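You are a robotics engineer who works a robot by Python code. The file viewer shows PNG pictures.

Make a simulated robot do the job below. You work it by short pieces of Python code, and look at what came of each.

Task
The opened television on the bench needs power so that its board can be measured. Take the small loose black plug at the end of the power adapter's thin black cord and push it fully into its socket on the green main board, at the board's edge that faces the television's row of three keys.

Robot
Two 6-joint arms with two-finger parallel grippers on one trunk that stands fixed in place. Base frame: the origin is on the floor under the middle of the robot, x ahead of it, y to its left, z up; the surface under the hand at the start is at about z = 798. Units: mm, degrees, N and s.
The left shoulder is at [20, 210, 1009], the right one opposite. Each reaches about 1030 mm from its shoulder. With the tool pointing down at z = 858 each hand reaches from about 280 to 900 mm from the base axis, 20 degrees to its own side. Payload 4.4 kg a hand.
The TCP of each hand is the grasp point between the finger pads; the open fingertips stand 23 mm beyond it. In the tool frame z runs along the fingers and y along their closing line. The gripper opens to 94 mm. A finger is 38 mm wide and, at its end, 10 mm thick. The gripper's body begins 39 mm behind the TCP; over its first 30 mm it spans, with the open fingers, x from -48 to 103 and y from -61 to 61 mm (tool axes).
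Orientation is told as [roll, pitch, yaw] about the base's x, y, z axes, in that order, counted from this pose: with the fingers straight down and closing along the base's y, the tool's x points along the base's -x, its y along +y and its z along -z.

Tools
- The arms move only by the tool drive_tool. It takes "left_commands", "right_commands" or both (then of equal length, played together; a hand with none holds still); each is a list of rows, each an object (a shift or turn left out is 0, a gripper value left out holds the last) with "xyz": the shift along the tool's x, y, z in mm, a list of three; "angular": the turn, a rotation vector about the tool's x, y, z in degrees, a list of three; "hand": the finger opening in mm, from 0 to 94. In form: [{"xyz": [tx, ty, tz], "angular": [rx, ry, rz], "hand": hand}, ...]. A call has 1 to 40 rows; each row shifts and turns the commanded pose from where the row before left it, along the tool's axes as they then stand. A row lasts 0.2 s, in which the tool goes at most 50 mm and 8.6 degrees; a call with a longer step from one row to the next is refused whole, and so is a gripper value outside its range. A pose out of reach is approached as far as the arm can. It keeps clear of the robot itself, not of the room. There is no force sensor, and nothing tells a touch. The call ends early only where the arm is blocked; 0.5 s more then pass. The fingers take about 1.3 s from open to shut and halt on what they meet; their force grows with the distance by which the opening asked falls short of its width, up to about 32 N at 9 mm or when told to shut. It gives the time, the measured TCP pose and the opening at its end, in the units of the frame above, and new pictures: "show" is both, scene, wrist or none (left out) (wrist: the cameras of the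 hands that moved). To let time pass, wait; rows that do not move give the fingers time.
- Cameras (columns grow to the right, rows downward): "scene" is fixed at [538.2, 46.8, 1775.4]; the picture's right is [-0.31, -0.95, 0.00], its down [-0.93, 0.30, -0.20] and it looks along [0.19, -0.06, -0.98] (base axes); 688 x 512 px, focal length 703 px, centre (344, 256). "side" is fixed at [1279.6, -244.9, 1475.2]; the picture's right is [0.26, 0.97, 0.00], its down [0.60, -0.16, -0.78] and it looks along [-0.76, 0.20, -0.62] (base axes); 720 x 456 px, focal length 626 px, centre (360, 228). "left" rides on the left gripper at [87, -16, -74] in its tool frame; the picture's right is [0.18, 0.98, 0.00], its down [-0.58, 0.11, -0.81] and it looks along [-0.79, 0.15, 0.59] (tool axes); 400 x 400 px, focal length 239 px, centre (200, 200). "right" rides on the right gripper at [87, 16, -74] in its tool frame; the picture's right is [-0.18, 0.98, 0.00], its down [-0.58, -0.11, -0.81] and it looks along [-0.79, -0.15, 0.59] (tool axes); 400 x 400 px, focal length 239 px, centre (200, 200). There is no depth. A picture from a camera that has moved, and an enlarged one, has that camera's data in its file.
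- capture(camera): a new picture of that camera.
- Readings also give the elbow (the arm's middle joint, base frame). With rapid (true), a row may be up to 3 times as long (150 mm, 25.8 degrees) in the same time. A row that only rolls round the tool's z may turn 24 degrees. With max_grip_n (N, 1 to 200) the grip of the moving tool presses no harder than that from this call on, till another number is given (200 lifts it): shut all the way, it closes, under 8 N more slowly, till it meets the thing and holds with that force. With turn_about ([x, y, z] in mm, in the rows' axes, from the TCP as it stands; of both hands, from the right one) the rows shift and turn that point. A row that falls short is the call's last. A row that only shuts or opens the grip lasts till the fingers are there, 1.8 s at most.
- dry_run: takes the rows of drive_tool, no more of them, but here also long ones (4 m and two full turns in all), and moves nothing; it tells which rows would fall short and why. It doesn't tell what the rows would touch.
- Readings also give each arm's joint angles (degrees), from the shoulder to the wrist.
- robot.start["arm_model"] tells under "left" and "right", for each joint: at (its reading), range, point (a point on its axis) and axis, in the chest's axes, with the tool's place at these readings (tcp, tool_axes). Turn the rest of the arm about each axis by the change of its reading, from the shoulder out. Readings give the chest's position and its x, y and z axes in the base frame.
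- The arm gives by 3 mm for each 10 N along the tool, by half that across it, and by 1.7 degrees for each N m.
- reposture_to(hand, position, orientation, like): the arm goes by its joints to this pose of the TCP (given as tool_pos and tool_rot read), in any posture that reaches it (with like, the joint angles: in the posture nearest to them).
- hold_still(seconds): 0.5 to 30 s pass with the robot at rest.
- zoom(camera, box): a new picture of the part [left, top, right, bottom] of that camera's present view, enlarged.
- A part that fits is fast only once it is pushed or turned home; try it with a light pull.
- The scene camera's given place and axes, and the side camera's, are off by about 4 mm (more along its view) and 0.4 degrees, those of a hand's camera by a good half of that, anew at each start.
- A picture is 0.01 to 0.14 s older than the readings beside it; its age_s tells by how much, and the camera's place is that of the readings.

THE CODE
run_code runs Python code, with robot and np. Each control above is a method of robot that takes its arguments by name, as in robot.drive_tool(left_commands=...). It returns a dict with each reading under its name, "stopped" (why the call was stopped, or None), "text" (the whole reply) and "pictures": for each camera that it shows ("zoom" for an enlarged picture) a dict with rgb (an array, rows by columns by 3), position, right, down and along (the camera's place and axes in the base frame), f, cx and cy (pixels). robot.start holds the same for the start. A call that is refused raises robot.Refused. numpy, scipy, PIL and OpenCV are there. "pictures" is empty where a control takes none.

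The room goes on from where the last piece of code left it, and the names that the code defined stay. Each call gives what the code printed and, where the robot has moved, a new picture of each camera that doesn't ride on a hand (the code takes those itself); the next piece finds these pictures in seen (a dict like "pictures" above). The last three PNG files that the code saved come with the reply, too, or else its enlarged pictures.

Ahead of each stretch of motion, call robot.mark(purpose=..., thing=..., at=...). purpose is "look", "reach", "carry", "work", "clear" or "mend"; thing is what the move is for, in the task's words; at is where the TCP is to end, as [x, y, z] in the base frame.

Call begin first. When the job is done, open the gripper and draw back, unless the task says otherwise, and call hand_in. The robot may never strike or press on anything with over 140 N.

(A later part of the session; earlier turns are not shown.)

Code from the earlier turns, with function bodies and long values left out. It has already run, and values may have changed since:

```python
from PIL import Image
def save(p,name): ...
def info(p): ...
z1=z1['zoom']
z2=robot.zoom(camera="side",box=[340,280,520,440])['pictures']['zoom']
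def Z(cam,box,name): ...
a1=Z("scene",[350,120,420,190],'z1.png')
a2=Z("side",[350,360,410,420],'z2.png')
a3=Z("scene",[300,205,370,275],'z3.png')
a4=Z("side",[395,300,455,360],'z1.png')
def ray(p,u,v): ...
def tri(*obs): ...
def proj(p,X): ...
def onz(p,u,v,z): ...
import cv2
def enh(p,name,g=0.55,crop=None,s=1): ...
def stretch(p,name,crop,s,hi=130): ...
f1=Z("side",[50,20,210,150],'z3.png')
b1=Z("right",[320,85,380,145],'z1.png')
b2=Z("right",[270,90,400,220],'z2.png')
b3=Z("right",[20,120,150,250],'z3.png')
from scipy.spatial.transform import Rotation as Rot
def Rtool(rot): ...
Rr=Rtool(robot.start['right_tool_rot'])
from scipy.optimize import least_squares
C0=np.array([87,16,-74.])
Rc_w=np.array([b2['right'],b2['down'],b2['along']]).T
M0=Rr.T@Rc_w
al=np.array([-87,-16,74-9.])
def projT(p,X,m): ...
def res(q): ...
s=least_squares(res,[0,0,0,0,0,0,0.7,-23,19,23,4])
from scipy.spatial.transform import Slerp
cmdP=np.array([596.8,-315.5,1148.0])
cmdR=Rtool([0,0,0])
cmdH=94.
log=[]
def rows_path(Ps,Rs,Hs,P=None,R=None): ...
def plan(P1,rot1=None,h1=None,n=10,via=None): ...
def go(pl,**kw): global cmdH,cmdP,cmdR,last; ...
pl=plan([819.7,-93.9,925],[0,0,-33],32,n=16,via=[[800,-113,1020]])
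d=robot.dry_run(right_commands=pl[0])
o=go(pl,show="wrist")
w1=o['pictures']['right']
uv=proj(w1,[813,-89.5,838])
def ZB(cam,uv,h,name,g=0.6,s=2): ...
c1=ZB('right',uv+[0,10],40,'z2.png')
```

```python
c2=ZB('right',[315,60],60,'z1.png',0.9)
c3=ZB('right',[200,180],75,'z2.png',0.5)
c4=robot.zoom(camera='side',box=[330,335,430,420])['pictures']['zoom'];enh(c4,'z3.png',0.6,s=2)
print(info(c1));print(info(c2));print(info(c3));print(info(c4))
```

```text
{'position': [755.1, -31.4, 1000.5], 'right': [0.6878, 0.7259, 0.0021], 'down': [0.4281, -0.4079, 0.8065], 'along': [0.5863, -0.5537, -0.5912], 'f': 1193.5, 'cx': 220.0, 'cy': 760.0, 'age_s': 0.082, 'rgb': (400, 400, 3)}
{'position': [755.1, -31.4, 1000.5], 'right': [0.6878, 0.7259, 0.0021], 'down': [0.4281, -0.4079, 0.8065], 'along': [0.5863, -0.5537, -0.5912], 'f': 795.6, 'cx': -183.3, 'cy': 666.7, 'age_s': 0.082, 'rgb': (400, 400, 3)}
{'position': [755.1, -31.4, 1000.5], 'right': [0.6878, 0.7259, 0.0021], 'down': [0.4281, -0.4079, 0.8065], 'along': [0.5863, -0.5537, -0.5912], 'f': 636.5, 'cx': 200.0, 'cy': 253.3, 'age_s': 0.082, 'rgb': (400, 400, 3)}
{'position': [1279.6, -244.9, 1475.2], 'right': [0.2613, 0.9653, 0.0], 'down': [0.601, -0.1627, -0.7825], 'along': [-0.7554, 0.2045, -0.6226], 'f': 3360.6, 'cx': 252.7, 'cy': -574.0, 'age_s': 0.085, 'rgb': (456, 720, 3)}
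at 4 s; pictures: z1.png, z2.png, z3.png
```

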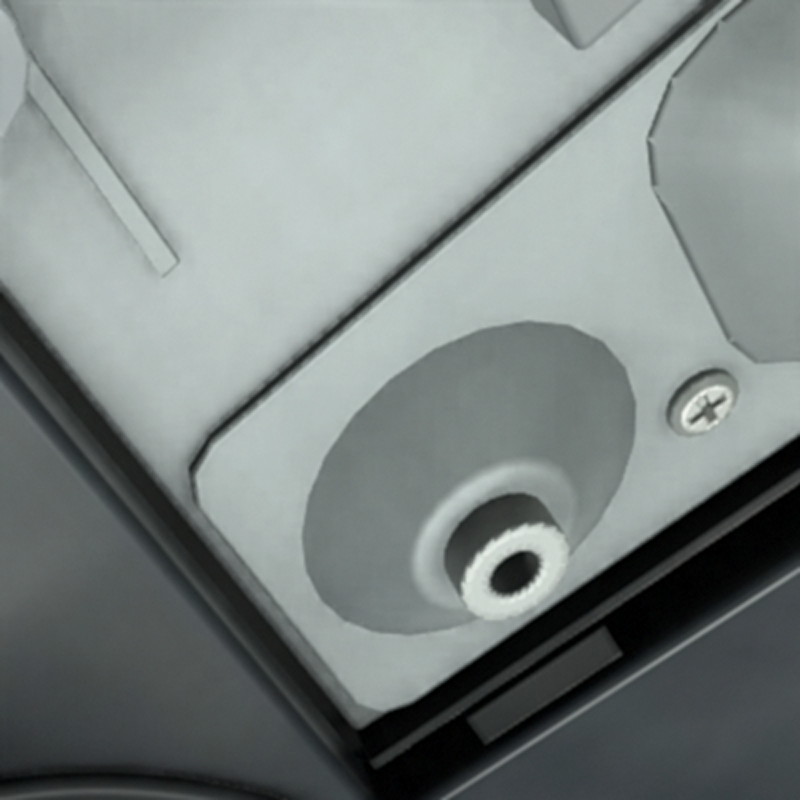

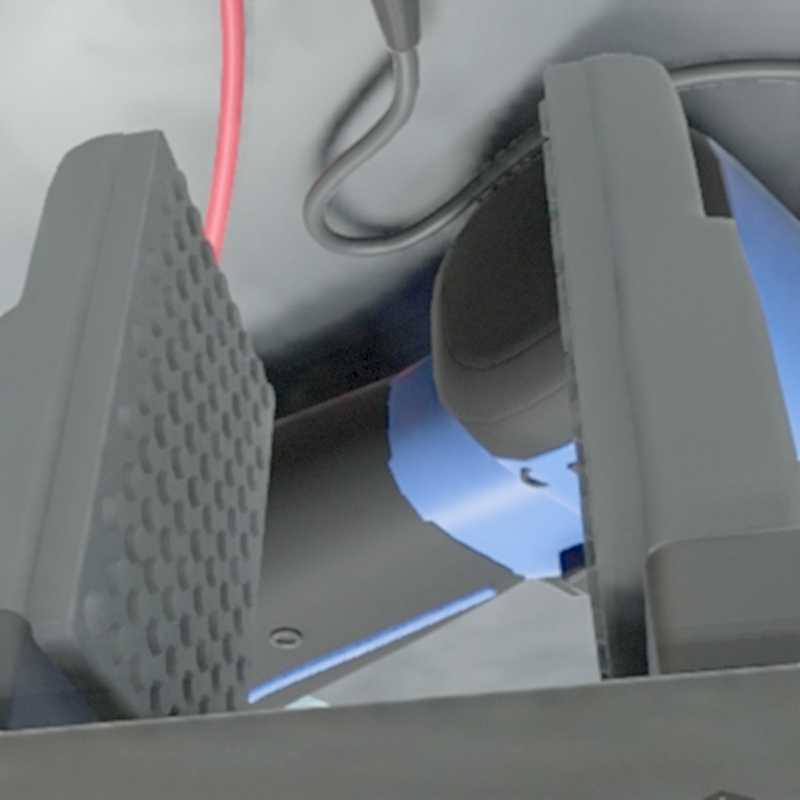

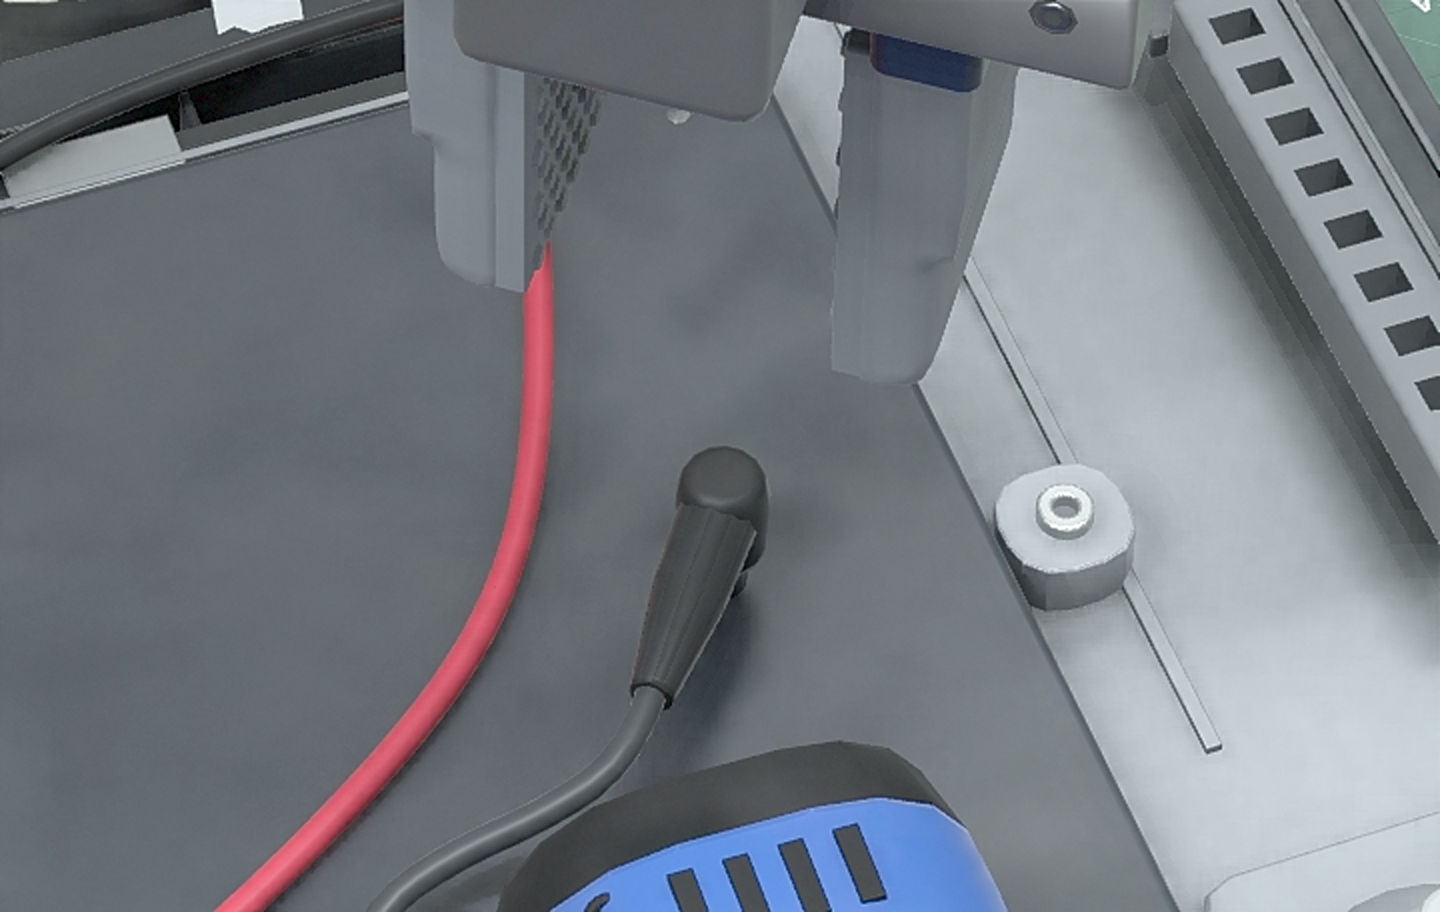

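```python
stops=[dict(P=np.array([596.8,-315.5,1147.9]),R=Rtool([0.03,-0.03,0.03]),h=93.9/2),
       dict(P=np.array([819.4,-93.4,925.6]),R=Rtool([0.03,-0.03,-32.97]),h=32.3/2)]
# obs: (cam, stop, picture, name, u, v, sigma px, scale)
OBS=[]
def ob(cam,st,p,name,u,v,sg=1.5,s=1):
    OBS.append((cam,st,p,name,(u+0.5)/s,(v+0.5)/s,sg/s))
for n,uv in dict(top=(287.6,383.5),boot=(326,254),boss=(73,473)).items(): ob('scene',None,a1,n,*uv)
for n,uv in dict(top=(361.5,146.5),boot=(312,300),boss=(605,169)).items(): ob('side',None,a2,n,*uv,sg=2)
for n,uv in dict(sock=(360,251),pin=(360.5,252),pc1=(438,341),pc2=(375,187),rc1=(363,180),scr=(284,431),tp=(136,356)).items(): ob('scene',None,a3,n,*uv)
for n,uv in dict(sock=(339,207),pin=(339,215),pc1=(254,168),pc2=(326,292),rc1=(338,266),scr=(408,102),tp=(566,172)).items(): ob('side',None,a4,n,*uv,sg=2)
for n,uv in dict(boss2=(211,129),scr2=(161,140),rib=(268,219)).items(): ob('scene',None,z1,n,*uv,sg=1)
for n,uv in dict(boss2=(413,403),scr2=(467,428),rib=(349,354)).items(): ob('side',None,z2,n,*uv,sg=1)
ob('side',None,c4,'rib',1213,748,3,2);ob('side',None,c4,'boss',1064,508,2,2)
for n,uv in dict(top=(345,398),boss=(630,277),boss2=(631,716),scr2=(723,668),rib=(588,422)).items(): ob('hand',0,b1,n,*uv,sg=3,s=2)
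for n,uv in dict(top=(374,310),boot=(448,655)).items(): ob('hand',1,c1,n,*uv,sg=5,s=2)
for n,uv in dict(boss2=(514,572),scr2=(708,409),rib=(171,268)).items(): ob('hand',1,c2,n,*uv,sg=2.5,s=2)
ob('hand',1,w1,'boss',491,30,1.5,2)
for n,uv in {'F++':(175,99),'F-+':(119,462),'T+':(432,690),'O+':(231,89)}.items(): ob('hand',0,b2,n,*uv,sg=5,s=2)
for n,uv in {'F+-':(466,114),'F--':(662,408),'T-':(238,700),'O-':(421,120)}.items(): ob('hand',0,b3,n,*uv,sg=5,s=2)
for n,uv in {'F+-':(161,130),'F--':(275,392),'F++':(545,66),'T-':(72,645),'O-':(125,134),'O+':(584,58)}.items(): ob('hand',1,c3,n,*uv,sg=4,s=2)
ob('side',1,c4,'F--',524,292,3,2);ob('side',1,c4,'F-+',832,369,3,2)
ob('side',0,f1,'F--',233,395,3);ob('side',0,f1,'F-+',548,354,2)
def rv(x): return Rot.from_rotvec(np.radians(x)).as_matrix()
U,_,Vt=np.linalg.svd(M0);M0=U@Vt
def BA(verbose=True):
    names=sorted({o[3] for o in OBS if o[3][0] not in 'FTO'})
    ns=len(stops);off=18+5;offL=off+7*ns
    x0=np.zeros(offL+3*len(names));x0[18:23]=[0.8,-29,19,23,3.2]
    for i,n in enumerate(names):
        oo=[(o[2],o[4],o[5]) for o in OBS if o[3]==n]
        if n[0]=='H': x0[offL+3*i:offL+3*i+3]=[8,0,25]
        else: x0[offL+3*i:offL+3*i+3]=tri(*oo)[0]
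    def tool(x,k):
        e=x[off+7*k:off+7*k+7];return stops[k]['P']+e[:3],rv(e[3:6])@stops[k]['R'],stops[k]['h']+e[6]
    def cam(x,c,k,p):
        if c=='hand':
            P,R,_=tool(x,k);return P+R@(C0+x[12:15]),R@rv(x[15:18])@M0
        e=x[0:6] if c=='scene' else x[6:12]
        return np.array(p['position'])+e[:3],rv(e[3:])@np.array([p['right'],p['down'],p['along']]).T
    def pt(x,n,k):
        if n[0] in 'FTO':
            P,R,h=tool(x,k);d,zt,w,tip,th=x[18:23];sy=1 if n[-1]=='+' else -1
            X={'F':[w if n[1]=='+' else -w,sy*(h+d),tip],'T':[w,sy*(h+d),zt],'O':[w,sy*(h+d+th),tip]}[n[0]]
            return P+R@np.array(X)
        i=names.index(n);X=x[offL+3*i:offL+3*i+3]
        if n[0]=='H':
            P,R,h=tool(x,k);return P+R@X
        return X
    def ro(x):
        out=[]
        for c,k,p,n,u,v,sg in OBS:
            C,M=cam(x,c,k,p);d=M.T@(pt(x,n,k)-C)
            out.append([(p['cx']+p['f']*d[0]/d[2]-u)/sg,(p['cy']+p['f']*d[1]/d[2]-v)/sg])
        return np.array(out)
    def f(x):
        pr=[x[0:3]/4,x[3:6]/0.35,x[6:9]/4,x[9:12]/0.35,x[12:15]/2.3,x[15:18]/0.25,[(x[18]-0.8)/0.7,(x[20]-19)/0.4,(x[21]-23)/0.3]]
        for k in range(ns):
            e=x[off+7*k:off+7*k+7];pr+=[e[:3]/0.6,e[3:6]/0.12,[e[6]/0.2]]
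        return np.concatenate([ro(x).ravel()]+pr)
    s=least_squares(f,x0,loss='soft_l1',f_scale=2);x=s.x
    cov=np.linalg.pinv(s.jac.T@s.jac);sd=np.sqrt(np.diag(cov))
    L={n:x[offL+3*i:offL+3*i+3] for i,n in enumerate(names)}
    if verbose:
        print('scene',x[:6].round(2),'side',x[6:12].round(2),'\nmount',x[12:18].round(2),'finger',x[18:23].round(2))
        for k in range(ns): print('stop',k,tool(x,k)[0].round(2),x[off+7*k:off+7*k+7].round(2))
        for i,n in enumerate(names): print(n,L[n].round(2),sd[offL+3*i:offL+3*i+3].round(2))
        for o,e in zip(OBS,ro(x)):
            if np.abs(e).max()>2: print('big',o[0],o[1],o[3],e.round(1))
    def fix(c,k,p):
        C,M=cam(x,c,k,p);q=dict(p);q.update(position=C,right=M[:,0],down=M[:,1],along=M[:,2]);return q
    return L,fix,(lambda k:tool(x,k)),x
L,fix,toolk,xs=BA()
P,R,_=toolk(1)
print('top in tool',R.T@(L['top']-P),'boot',R.T@(L['boot']-P))
```

```text
scene [-2.86 -0.28  1.21  0.15  0.13 -0.1 ] side [-4.81  1.35 -2.89 -0.03 -0.07 -0.32] 
mount [-2.56  1.11  3.09 -0.03  0.05  0.2 ] finger [  0.87 -29.28  18.43  22.95   3.56]
stop 0 [ 596.75 -315.83 1147.87] [-0.05 -0.33 -0.03 -0.03  0.06  0.01  0.04]
stop 1 [819.61 -93.09 925.66] [ 0.21  0.31  0.06 -0.04 -0.   -0.01 -0.03]
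boot [ 834.6  -104.98  839.8 ] [0.69 0.69 0.91]
boss [812.43 -47.24 824.96] [0.7  0.72 0.95]
boss2 [884.28 -26.71 834.7 ] [0.77 0.77 0.96]
pc1 [719.73 -16.91 830.72] [0.79 0.81 1.2 ]
pc2 [751.55 -14.64 831.24] [0.76 0.79 1.13]
pin [739.3   -7.97 836.28] [0.77 0.8  1.15]
rc1 [751.94 -12.65 837.86] [0.76 0.79 1.11]
rib [842.83 -39.21 816.31] [0.73 0.74 0.98]
scr [712.14  15.77 831.13] [0.82 0.85 1.26]
scr2 [892.15  -4.89 819.35] [0.81 0.82 1.02]
sock [739.09  -7.9  838.12] [0.77 0.8  1.14]
top [811.12 -89.5  843.53] [0.67 0.67 0.88]
tp [734.7   37.91 829.44] [0.83 0.87 1.24]
big hand 0 T+ [0.6 2.8]
top in tool [ 9.15427429 -1.60278389 82.12474239] boot [-18.96696977  -1.80843122  85.87863493]
at 4 s; pictures: none, as the robot has not moved
```

```python
def circ(c,ax,r,n=48):
    ax=np.array(ax,float);ax/=np.linalg.norm(ax);a=np.cross(ax,[0.3,1,0.1]);a/=np.linalg.norm(a);b=np.cross(ax,a)
    t=np.linspace(0,2*np.pi,n+1);return np.array(c)+r*(np.outer(np.cos(t),a)+np.outer(np.sin(t),b))
def overlay(p,curves,crop=None,s=3,g=0.5):
    im=np.asarray(p['rgb']).astype(float)/255
    if crop is None: crop=[0,0,im.shape[1],im.shape[0]]
    im=im[crop[1]:crop[3],crop[0]:crop[2]]
    im=cv2.resize((im**g*255).astype('uint8'),None,fx=s,fy=s,interpolation=cv2.INTER_CUBIC)
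    im=np.ascontiguousarray(im)
    for cv,col in curves:
        uv=np.array([(proj(p,X)-crop[:2])*s-0.5 for X in cv])
        cv2.polylines(im,[np.round(uv*16).astype(np.int32)],False,col,1,cv2.LINE_AA,4)
    return im
def plugcurves(top,ax,bd,hh=13,lb=10,rh=5.3,zb=5):
    ax=np.array(ax,float);ax/=np.linalg.norm(ax);bd=np.array(bd,float);bd-=ax*(ax@bd);bd/=np.linalg.norm(bd)
    return [(circ(top,ax,3.6),(255,255,0)),(circ(top+ax*3,ax,rh),(0,255,0)),(circ(top+ax*hh,ax,rh),(0,255,0)),(circ(top+ax*(hh+lb),ax,2.75),(255,0,0)),
            (circ(top+ax*zb+bd*28.1,bd,2.3),(0,255,255)),(circ(top+ax*zb+bd*15,bd,4.3),(0,255,255))]
bd=L['boot']-L['top']
cv=plugcurves(L['top'],[0,0,-1],bd)
ims=[overlay(fix('scene',None,a1),cv,[200,230,400,460],3),overlay(fix('side',None,a2),cv,[250,100,450,330],3)]
Image.fromarray(np.hstack(ims)).save('z1.png')
ims=[overlay(fix('hand',0,b1),cv,[80,130,220,280],5),overlay(fix('hand',1,c1),cv,[110,40,270,340],2.5)]
Image.fromarray(np.hstack(ims)).save('z2.png')
```

```text
at 4 s; pictures: z1.png, z2.png
```

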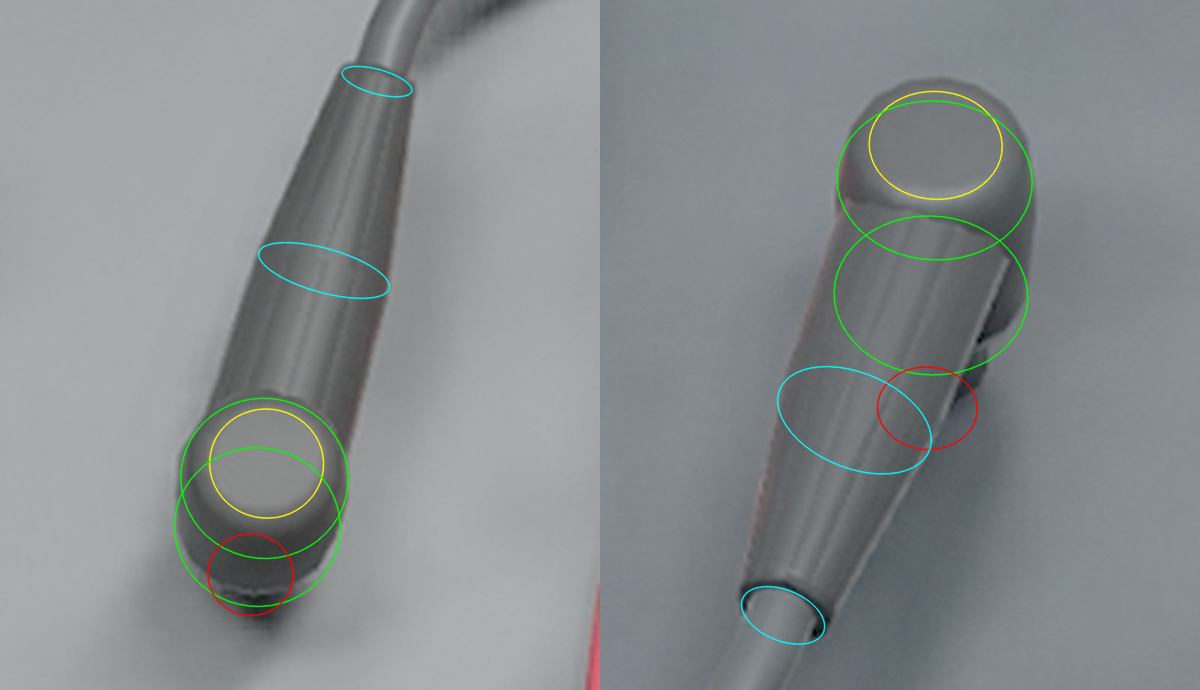

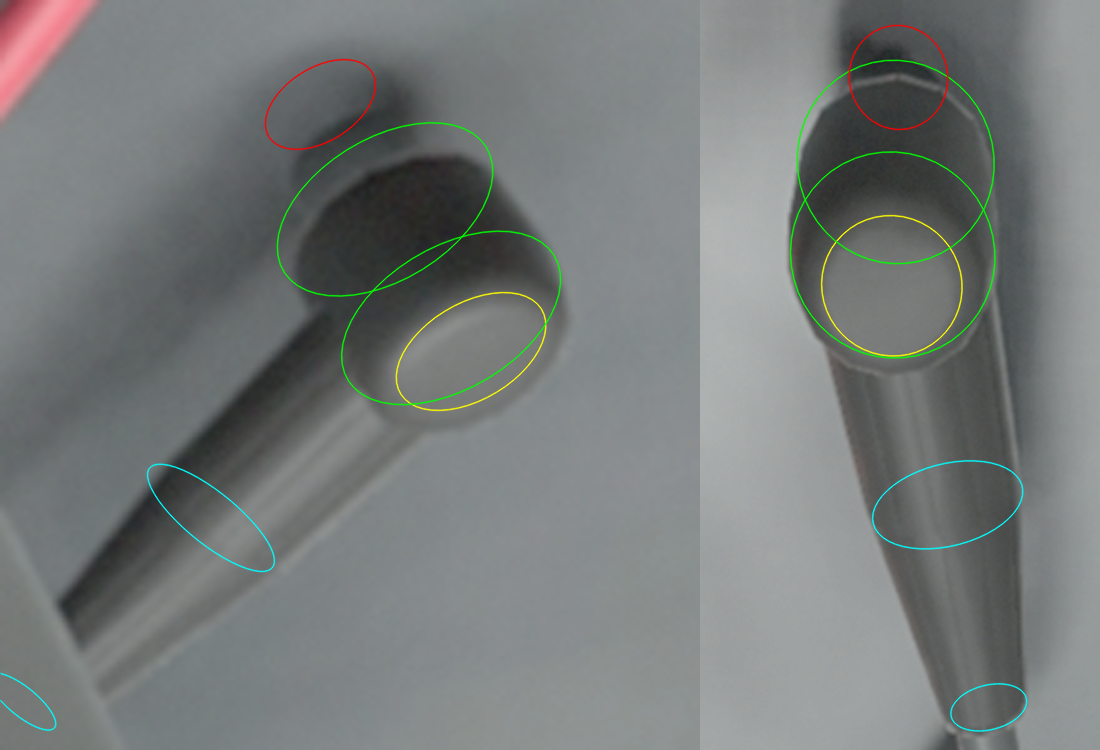

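```python
from scipy.spatial import ConvexHull
def projN(p,X):
    d=np.array(X,float)-np.array(p['position']);z=d@np.array(p['along'])
    return np.stack([p['cx']+p['f']*(d@np.array(p['right']))/z,p['cy']+p['f']*(d@np.array(p['down']))/z],-1)
def hulld(uv,pts):
    eq=ConvexHull(uv).equations
    return (pts@eq[:,:2].T+eq[:,2]).max(1)
def T(l,s,o=(0,0)): return (np.array(l,float)+0.5)/s+np.array(o)
V=[(fix('scene',None,a1),T([(235,700),(238,740),(252,775),(280,810),(335,830),(385,823),(425,795),(450,755),(462,700),(462,670),(445,620),(420,585),(365,560),(315,572),(275,600),(245,645)],4,(200,220)),None),
   (fix('side',None,a2),T([(490,103),(440,110),(400,135),(372,180),(357,250),(545,115),(585,150),(608,195),(621,270),(612,370),(602,415),(578,445),(548,460)],4,(240,100)),T([(556,480),(552,510),(535,528)],4,(240,100))),
   (fix('hand',0,b1),T([(300,250),(297,275),(310,305),(325,200),(360,175),(410,157),(460,155),(490,180),(540,245),(568,295),(566,345),(540,385),(490,418),(440,431),(395,420)],5,(80,130)),T([(293,180),(300,155),(325,132),(360,118),(390,125)],5,(80,130))),
   (fix('hand',1,c1),T([(378,140),(340,148),(315,175),(300,215),(292,270),(297,315),(320,355),(350,375),(380,380),(415,372),(440,345),(456,310),(458,260),(454,205),(438,172),(412,150)],2),T([(372,118),(350,130),(395,128),(408,142)],2))]
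def model(q):
    top=q[:3];ax=np.array([q[3],q[4],-1]);ax=ax/np.linalg.norm(ax);rh,rb,hh,lb,r1,z1_,rbar=q[5:12]
    head=[circ(top,ax,r1),circ(top+ax*1.0,ax,(r1+2*rh)/3),circ(top+ax*z1_,ax,rh),circ(top+ax*hh,ax,rb)]
    bar=[circ(top+ax*hh,ax,rbar),circ(top+ax*(hh+lb),ax,rbar)]
    return head,bar
def f(q):
    head,bar=model(q);out=[]
    for i,(p,hp,bp) in enumerate(V):
        sc=np.linalg.norm(q[:3]-p['position'])/p['f'];sh=q[12+2*i:14+2*i]/sc
        out.append(hulld(projN(p,np.vstack(head))+sh,hp)*sc/0.12)
        if bp is not None: out.append(hulld(projN(p,np.vstack(bar))+sh,bp)*sc/0.2)
    out+=[q[12:]/0.3,[(q[9]-3.7)/0.4,(q[10]-3)/1,(q[11]-2.75)/0.2]]
    return np.concatenate(out)
s=least_squares(f,np.r_[L['top'],0,0,5.4,5,11.5,9,3.7,3,2.75,np.zeros(8)]);qp=s.x
print(qp.round(3),np.degrees(qp[3:5]),np.std(s.fun));print(np.sqrt(np.diag(np.linalg.inv(s.jac.T@s.jac))).round(3))
head,bar=model(qp);cv=[(c,(0,255,0)) for c in head]+[(bar[1],(255,0,0))]
ims=[overlay(fix('scene',None,a1),cv,[200,230,400,460],3),overlay(fix('side',None,a2),cv,[250,100,450,330],3)]
Image.fromarray(np.hstack(ims)).save('z1.png')
ims=[overlay(fix('hand',0,b1),cv,[80,130,220,280],5),overlay(fix('hand',1,c1),cv,[110,40,270,340],2.5)]
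Image.fromarray(np.hstack(ims)).save('z2.png')
```

```text
[ 8.11141e+02 -8.93790e+01  8.44624e+02  1.20000e-02  6.00000e-03
  5.37400e+00  4.97800e+00  1.23950e+01  7.03100e+00  3.68700e+00
  3.67800e+00  2.87600e+00  1.44000e-01  1.35000e-01 -1.50000e-02
  2.95000e-01 -1.57000e-01  2.21000e-01 -7.00000e-02 -2.73000e-01] [0.70060928 0.33337918] 1.1602308200667064
[0.162 0.141 0.282 0.005 0.005 0.04  0.043 0.156 0.248 0.218 0.328 0.105
 0.151 0.148 0.152 0.232 0.216 0.208 0.174 0.184]
at 4 s; pictures: z1.png, z2.png
```

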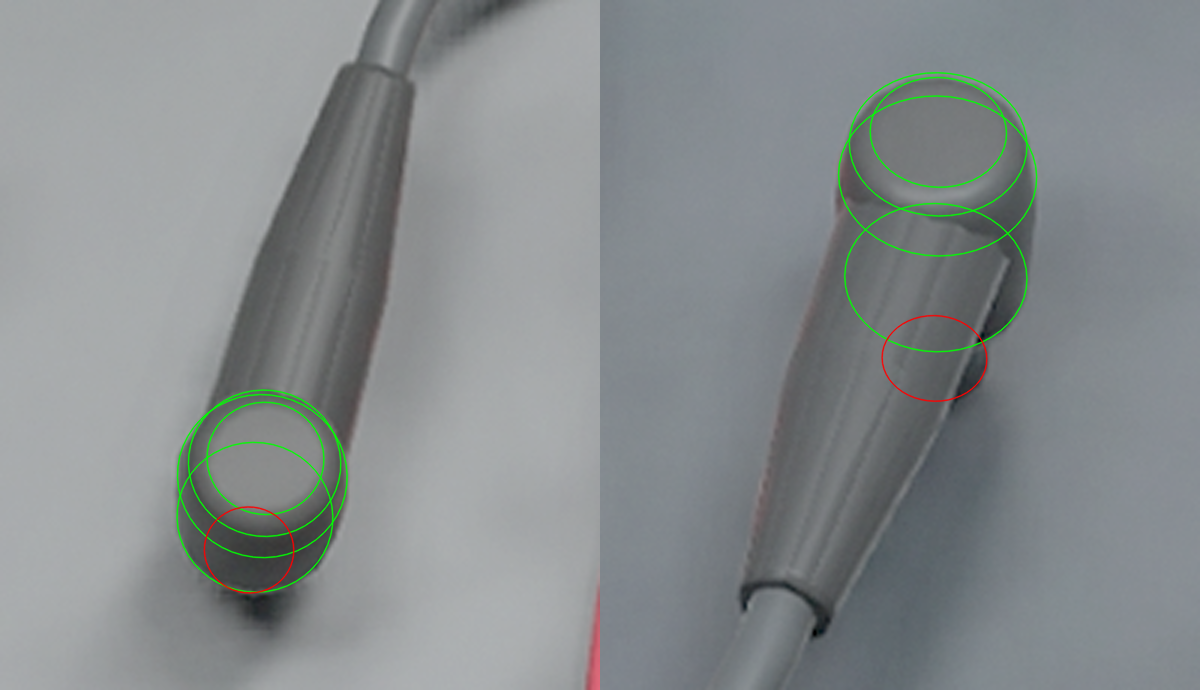

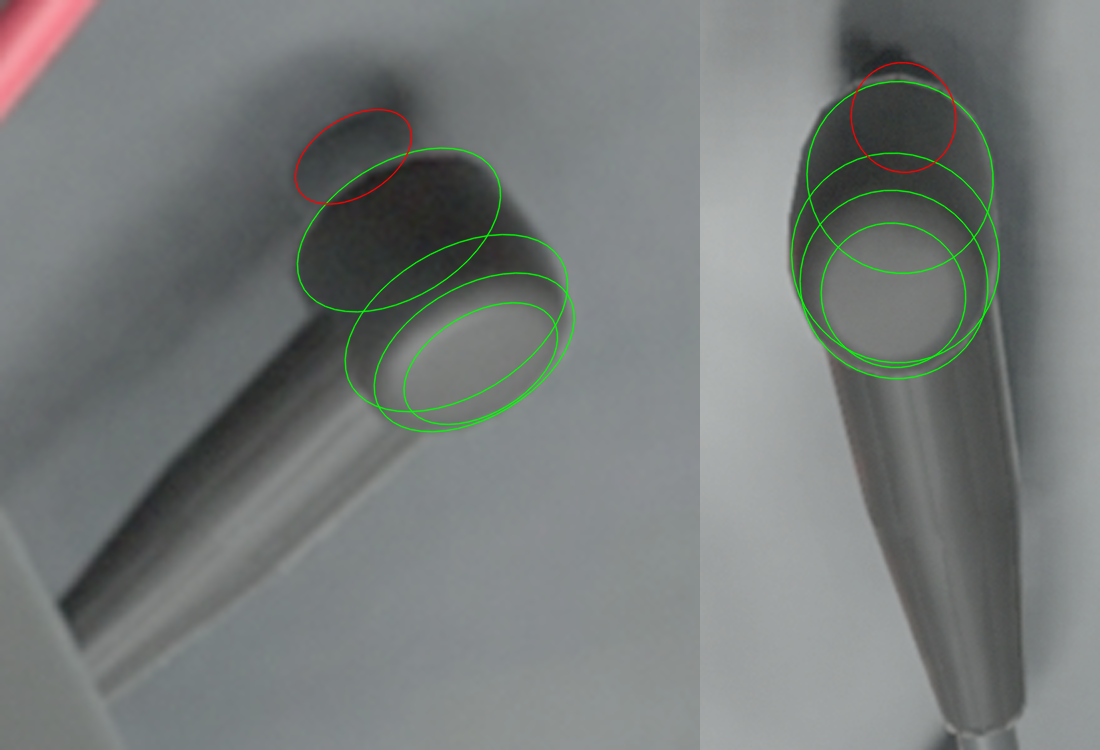

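```python
P,R,_=toolk(1)
tt=R.T@(qp[:3]-P);print(tt)
dT=tt-np.array([7,0,13.0])
Pg=cmdP+cmdR@dT
robot.mark(purpose="reach",thing="small black plug",at=Pg.round(1).tolist())
o=go(plan(Pg,None,22,n=8,via=[[Pg[0],Pg[1],890]]),show="wrist")
w2=o['pictures']['right'];print(info(w2))
d1=ZB('right',[195,165],60,'z1.png',0.5)
d2=robot.zoom(camera='side',box=[345,345,425,425])['pictures']['zoom'];enh(d2,'z2.png',0.6,s=2)
```

```text
[ 9.20227101 -1.49150256 81.02691566]
t 5.8 stopped None cmd [817.04 -93.95 856.97] read [818.1, -94.3, 857.9] [0.1, -0.1, -32.9] open 22.8 [-13.1, 69.8, 0.0, 52.0, -21.8, 64.5, 56.5]
{'position': [752.2, -32.3, 932.7], 'right': [0.6886, 0.7252, 0.0027], 'down': [0.4265, -0.4081, 0.8071], 'along': [0.5865, -0.5545, -0.5903], 'f': 238.7, 'cx': 200.0, 'cy': 200.0, 'age_s': 0.07, 'rgb': (400, 400, 3)}
at 6 s; pictures: scene, side, z1.png, z2.png
```

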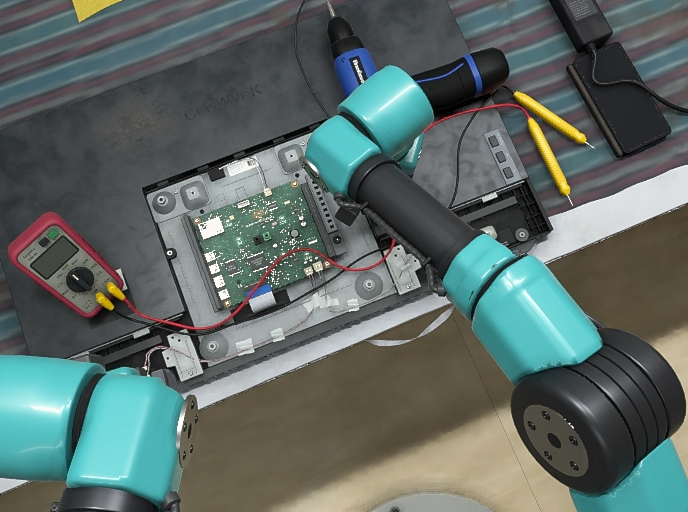

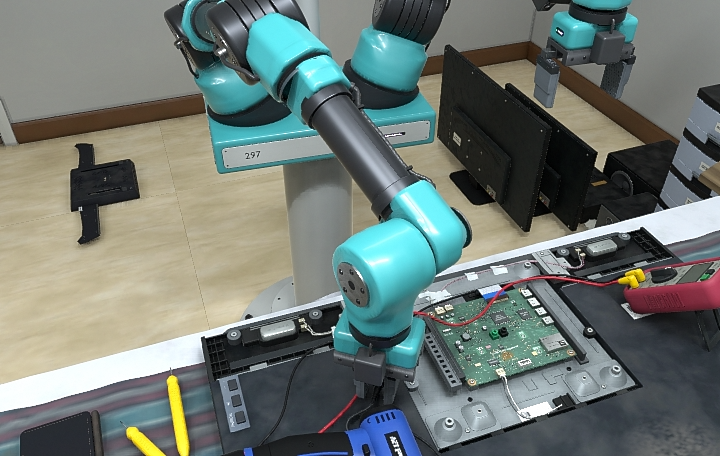

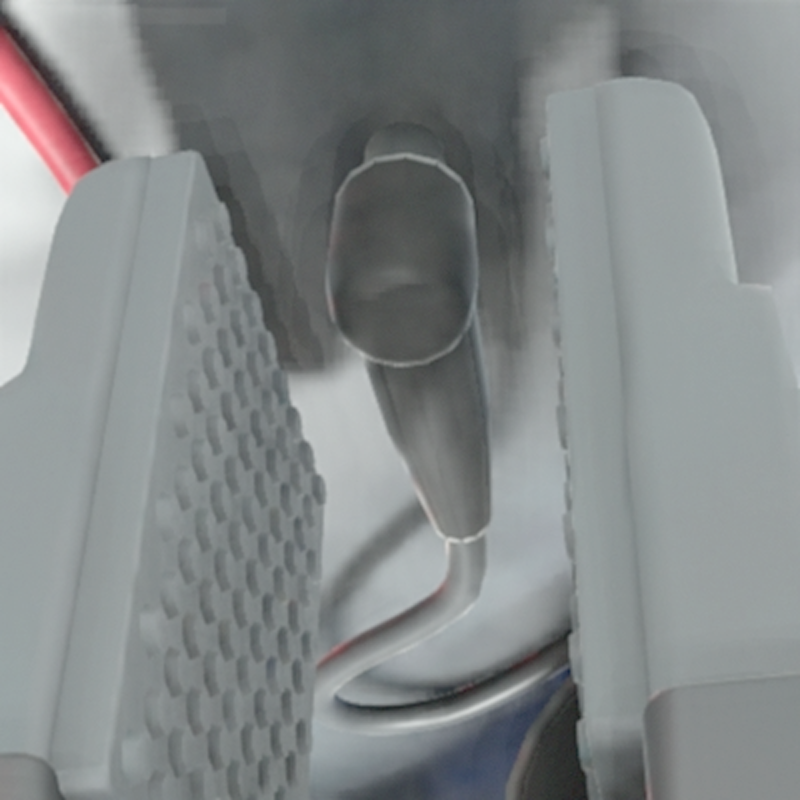

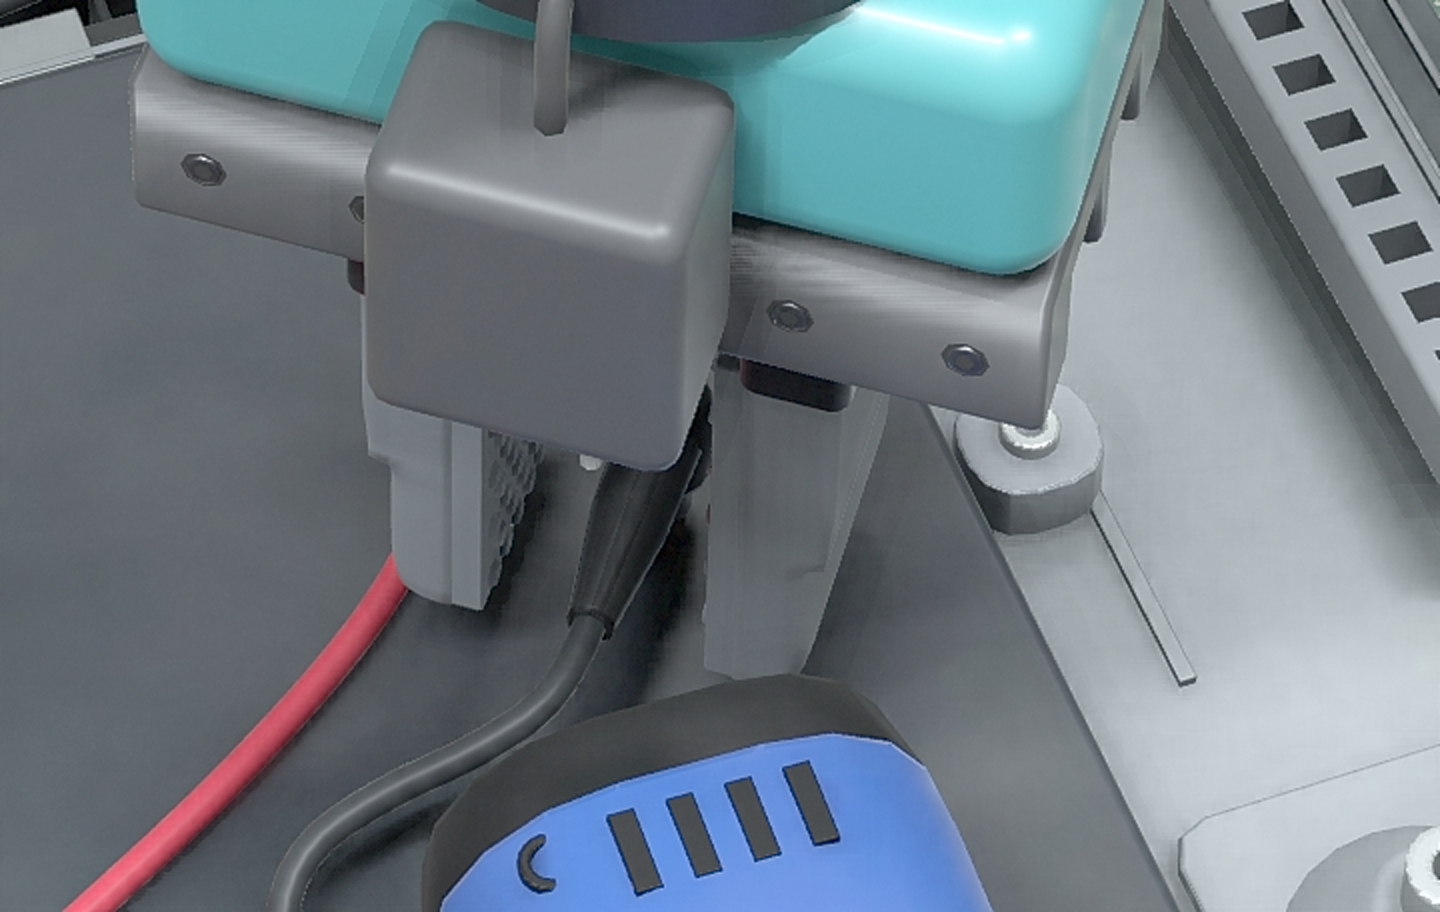

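```python
d3=ZB('right',[290,50],50,'z3.png',1.0)
enh(w2,'z2.png',0.9,s=2)
stops.append(dict(P=np.array([817.2,-93.8,857.6]),R=Rtool([0.03,-0.03,-32.97]),h=22.3/2))
for n,uv in {'F+-':(196,150),'F++':(548,96),'T-':(104,795),'O-':(152,156),'O+':(596,86)}.items(): ob('hand',2,d1,n,*uv,sg=4,s=2)
ob('side',2,d2,'F--',483,610,3,2);ob('side',2,d2,'F-+',705,669,3,2)
ob('hand',2,d1,'boot',467,530,6,2)
L,fix,toolk,xs=BA()
head,bar=model(qp);cv=[(c,(0,255,0)) for c in head]+[(bar[1],(255,0,0))]
Image.fromarray(overlay(fix('hand',2,d1),cv,[110,20,310,300],3)).save('z1.png')
P,R,_=toolk(2);print(R.T@(qp[:3]-P))
```

```text
scene [-2.93 -0.25  1.24  0.15  0.15 -0.09] side [-4.77  1.39 -3.24 -0.03 -0.04 -0.31] 
mount [-2.42  1.23  2.97  0.02  0.05  0.2 ] finger [  1.04 -29.48  18.46  22.95   3.47]
stop 0 [ 596.69 -315.79 1147.93] [-0.11 -0.29  0.03 -0.    0.06  0.03 -0.03]
stop 1 [819.41 -93.02 925.7 ] [ 0.01  0.38  0.1  -0.05  0.   -0.02 -0.14]
stop 2 [817.46 -93.91 857.5 ] [ 0.26 -0.11 -0.1  -0.   -0.   -0.    0.19]
boot [ 834.35 -104.87  839.82] [0.51 0.51 0.69]
boss [812.15 -47.15 825.01] [0.53 0.53 0.76]
boss2 [884.   -26.59 834.72] [0.6  0.58 0.79]
pc1 [719.45 -16.83 830.82] [0.66 0.64 1.03]
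pc2 [751.27 -14.56 831.32] [0.62 0.62 0.96]
pin [739.02  -7.89 836.36] [0.64 0.63 0.98]
rc1 [751.66 -12.57 837.94] [0.62 0.61 0.95]
rib [842.54 -39.12 816.35] [0.55 0.55 0.79]
scr [711.86  15.84 831.23] [0.7  0.69 1.09]
scr2 [891.85  -4.78 819.37] [0.63 0.61 0.84]
sock [738.81  -7.82 838.2 ] [0.64 0.63 0.98]
top [810.86 -89.41 843.58] [0.51 0.5  0.73]
tp [734.41  37.98 829.53] [0.7  0.7  1.07]
big hand 0 T+ [0.6 3.4]
[ 7.77035322  0.35367852 12.8747239 ]
at 6 s; pictures: z3.png, z2.png, z1.png
```

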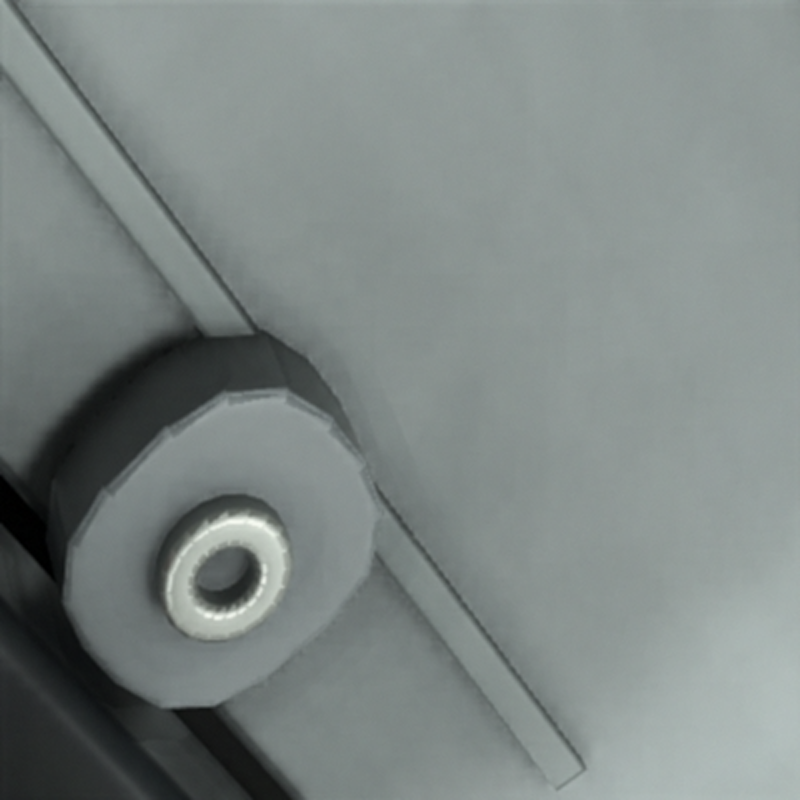

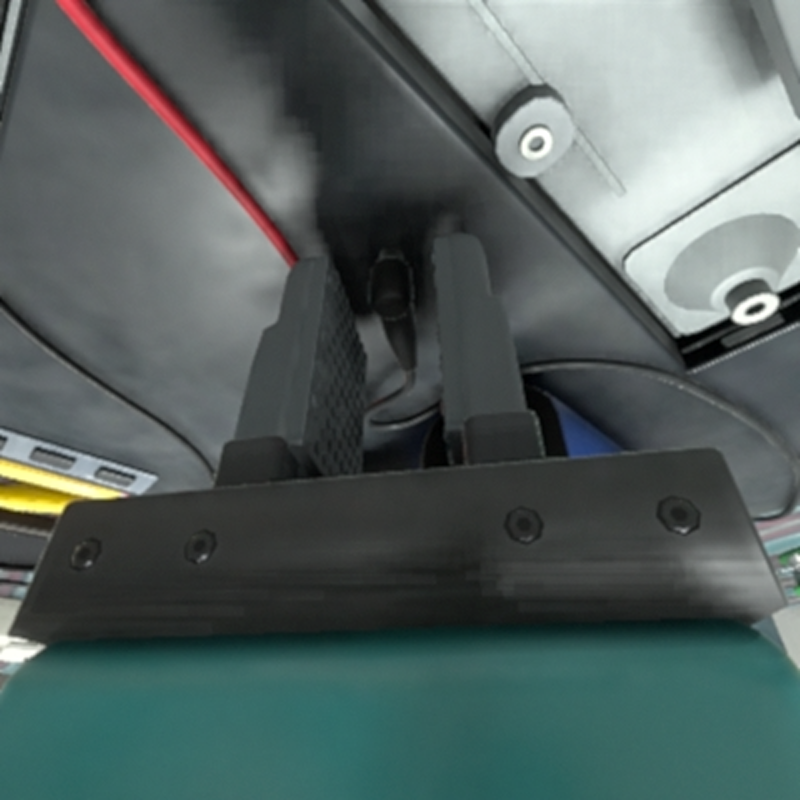

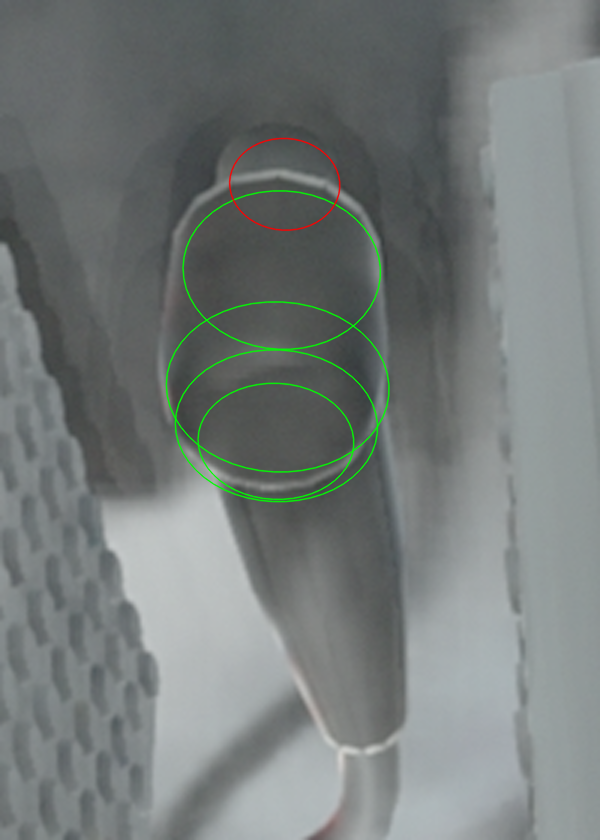

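```python
ob('hand',2,d3,'boss',227,576,3,2);ob('hand',2,d3,'rib',572,779,4,2);ob('hand',2,w2,'boss2',756,308,1.2,2)
o=robot.drive_tool(right_commands=[{"hand":16},{"hand":11},{"hand":6},{"hand":0}],show="wrist");cmdH=0
print(o['text'])
e1=ZB('right',[195,165],60,'z1.png',0.5)
e2=ZB('right',[196,140],33,'z2.png',0.5)
e3=robot.zoom(camera='side',box=[345,345,425,425])['pictures']['zoom'];enh(e3,'z3.png',0.6,s=2)
```

```text
time_s: 7.6
left_tool_pos: [589.1, 257.2, 1094.2]
left_tool_rot: [0.0, 0.0, 0.0]
left_opening: 94.0
left_joint angles: [-11.0, 23.3, 0.0, 100.7, -22.4, 61.9, 22.6]
left_elbow: [239.5, 310.2, 1415.9]
right_tool_pos: [818.1, -94.4, 857.8]
right_tool_rot: [0.1, -0.1, -32.9]
right_opening: 9.8
right_joint angles: [-13.1, 69.8, 0.0, 52.0, -21.8, 64.5, 56.5]
right_elbow: [463.0, -156.0, 1158.2]
right joints allow a turn about the tool's z of: [110.0, -220.0]
chest position: [-1.3, 1.1, 1007.6]
chest axes: [[1.0, 0.0, 0.0], [0.0, 1.0, 0.0], [0.0, 0.0, 1.0]]
at 8 s; pictures: scene, side, z1.png, z2.png, z3.png
```

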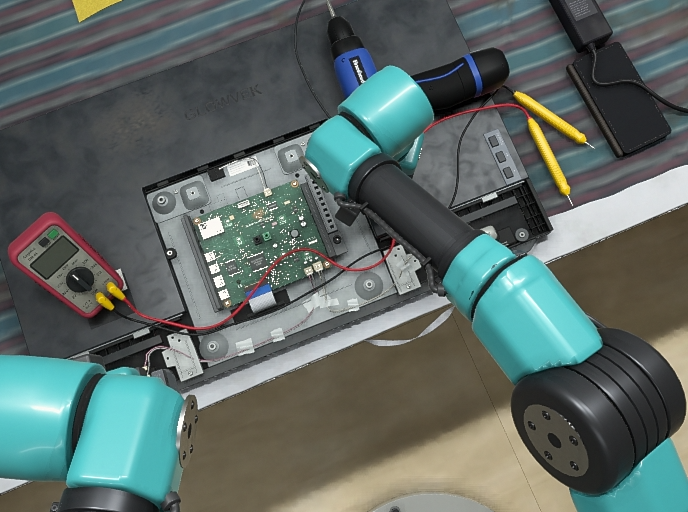

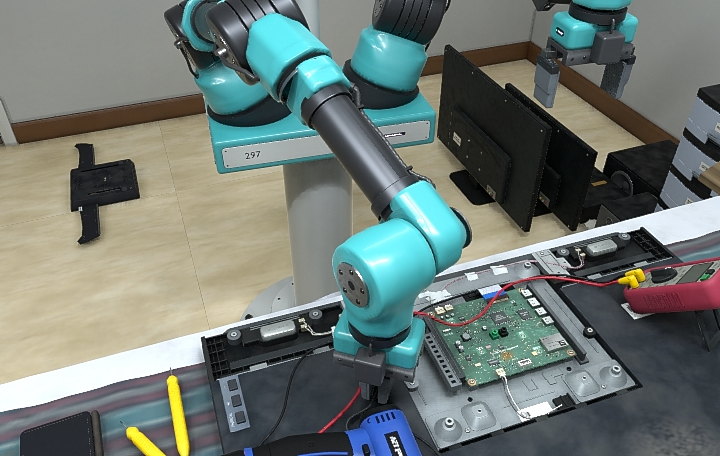

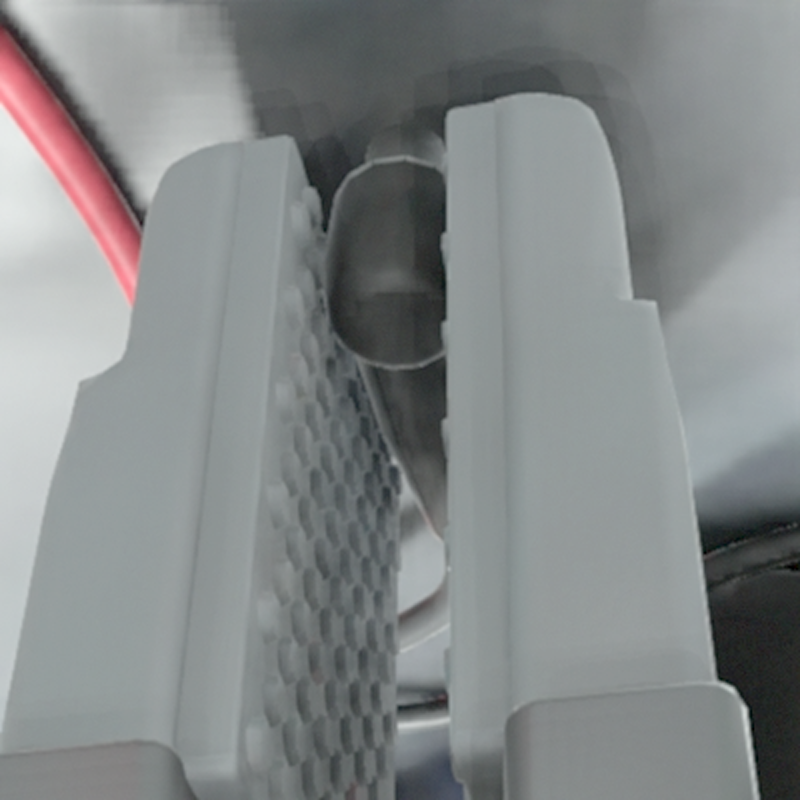

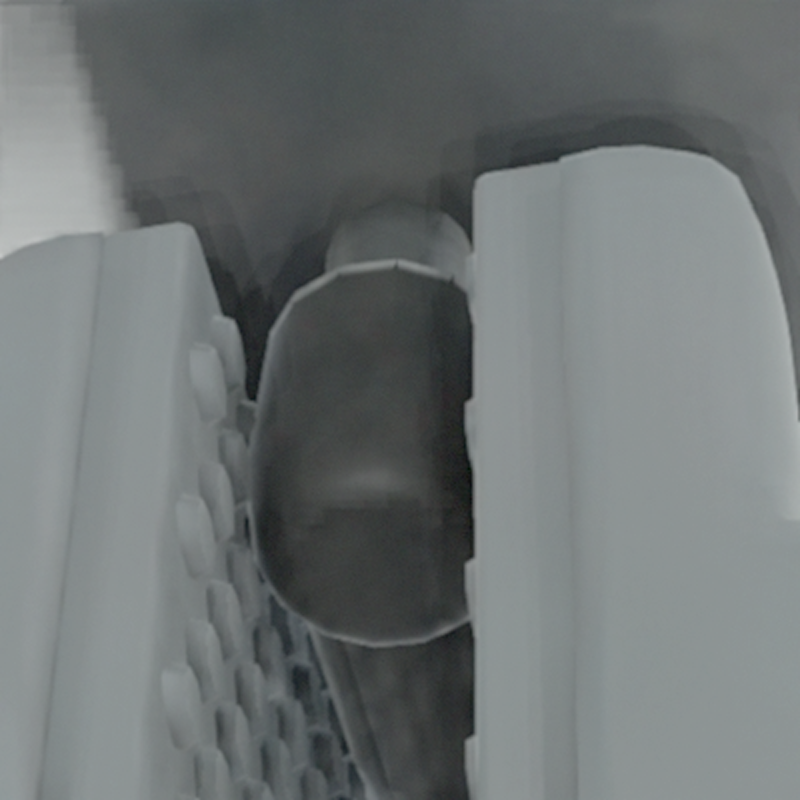

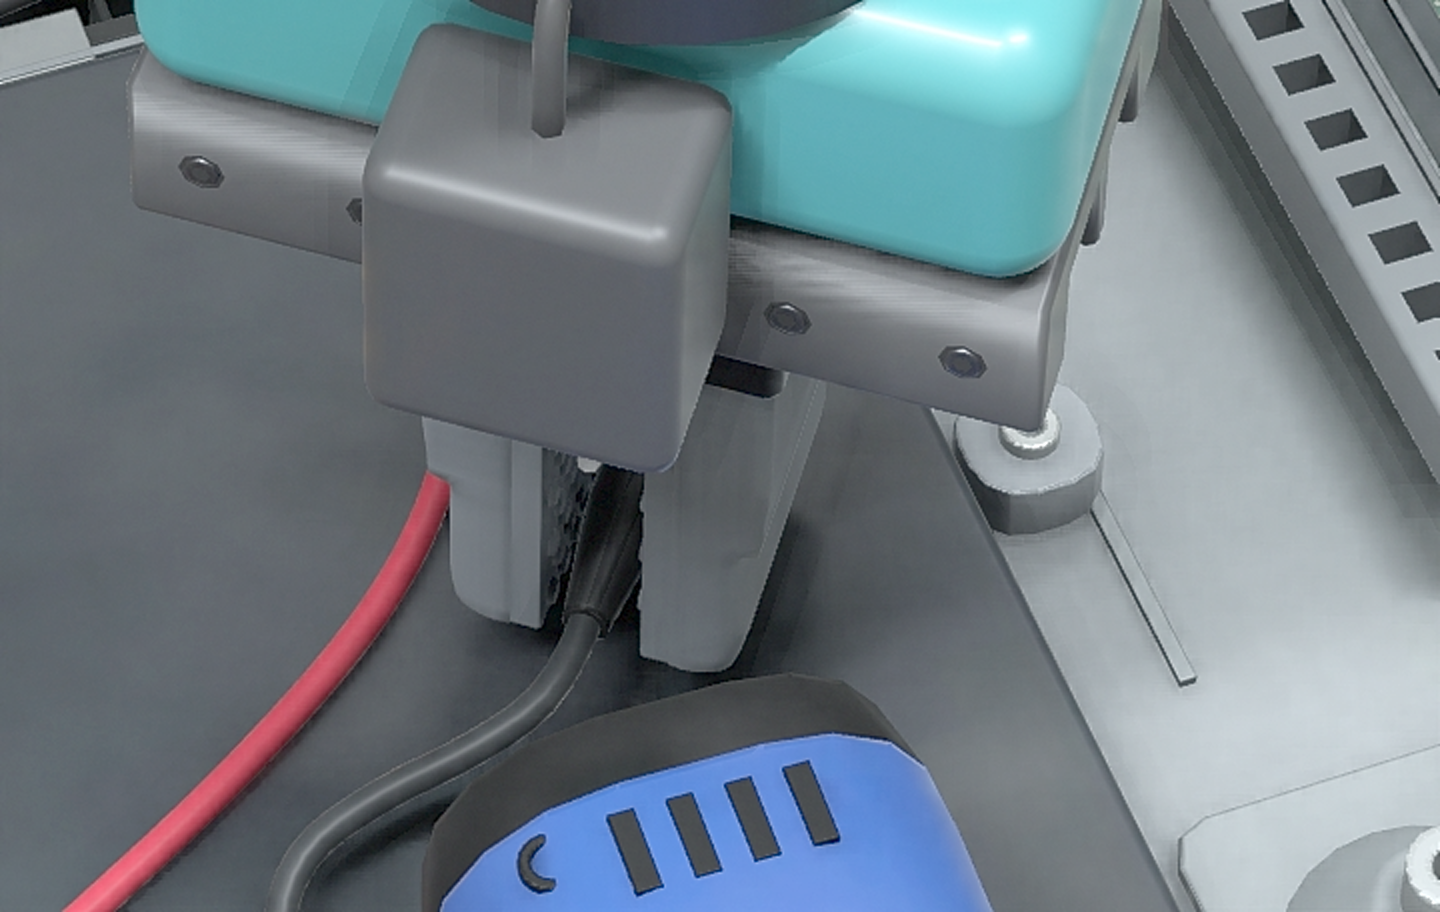

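```python
L,fix,toolk,xs=BA(False)
P,R,_=toolk(2);bias=P-cmdP;print('bias',bias,L['sock'])
tipT=np.array([7.9,0,33.0])
Ph=L['sock']+[0,0,15]-cmdR@tipT-bias
print(Ph)
robot.mark(purpose="carry",thing="small black plug to its socket on the main board",at=(Ph-[0,0,15]).round(1).tolist())
o=go(plan(Ph,None,None,n=14,via=[[cmdP[0],cmdP[1],905],[Ph[0]+10,Ph[1]-10,908]]),show="wrist")
w3=o['pictures']['right'];enh(w3,'z1.png',0.8,s=2)
g1=ZB('right',[196,122],42,'z2.png',0.55)
g2=robot.zoom(camera='side',box=[385,290,465,370])['pictures']['zoom'];enh(g2,'z3.png',0.6,s=2)
```

```text
bias [ 0.53185562 -0.0641205   0.54562315] [738.66950563  -7.75749348 837.9892727 ]
[744.7631475  -11.99602135 885.44364954]
t 10.7 stopped None cmd [744.76 -12.   885.44] read [743.8, -12.2, 886.1] [0.1, -0.1, -32.9] open 9.8 [-20.8, 61.9, 0.0, 70.8, -22.7, 56.7, 67.8]
at 11 s; pictures: scene, side, z1.png, z2.png, z3.png
```

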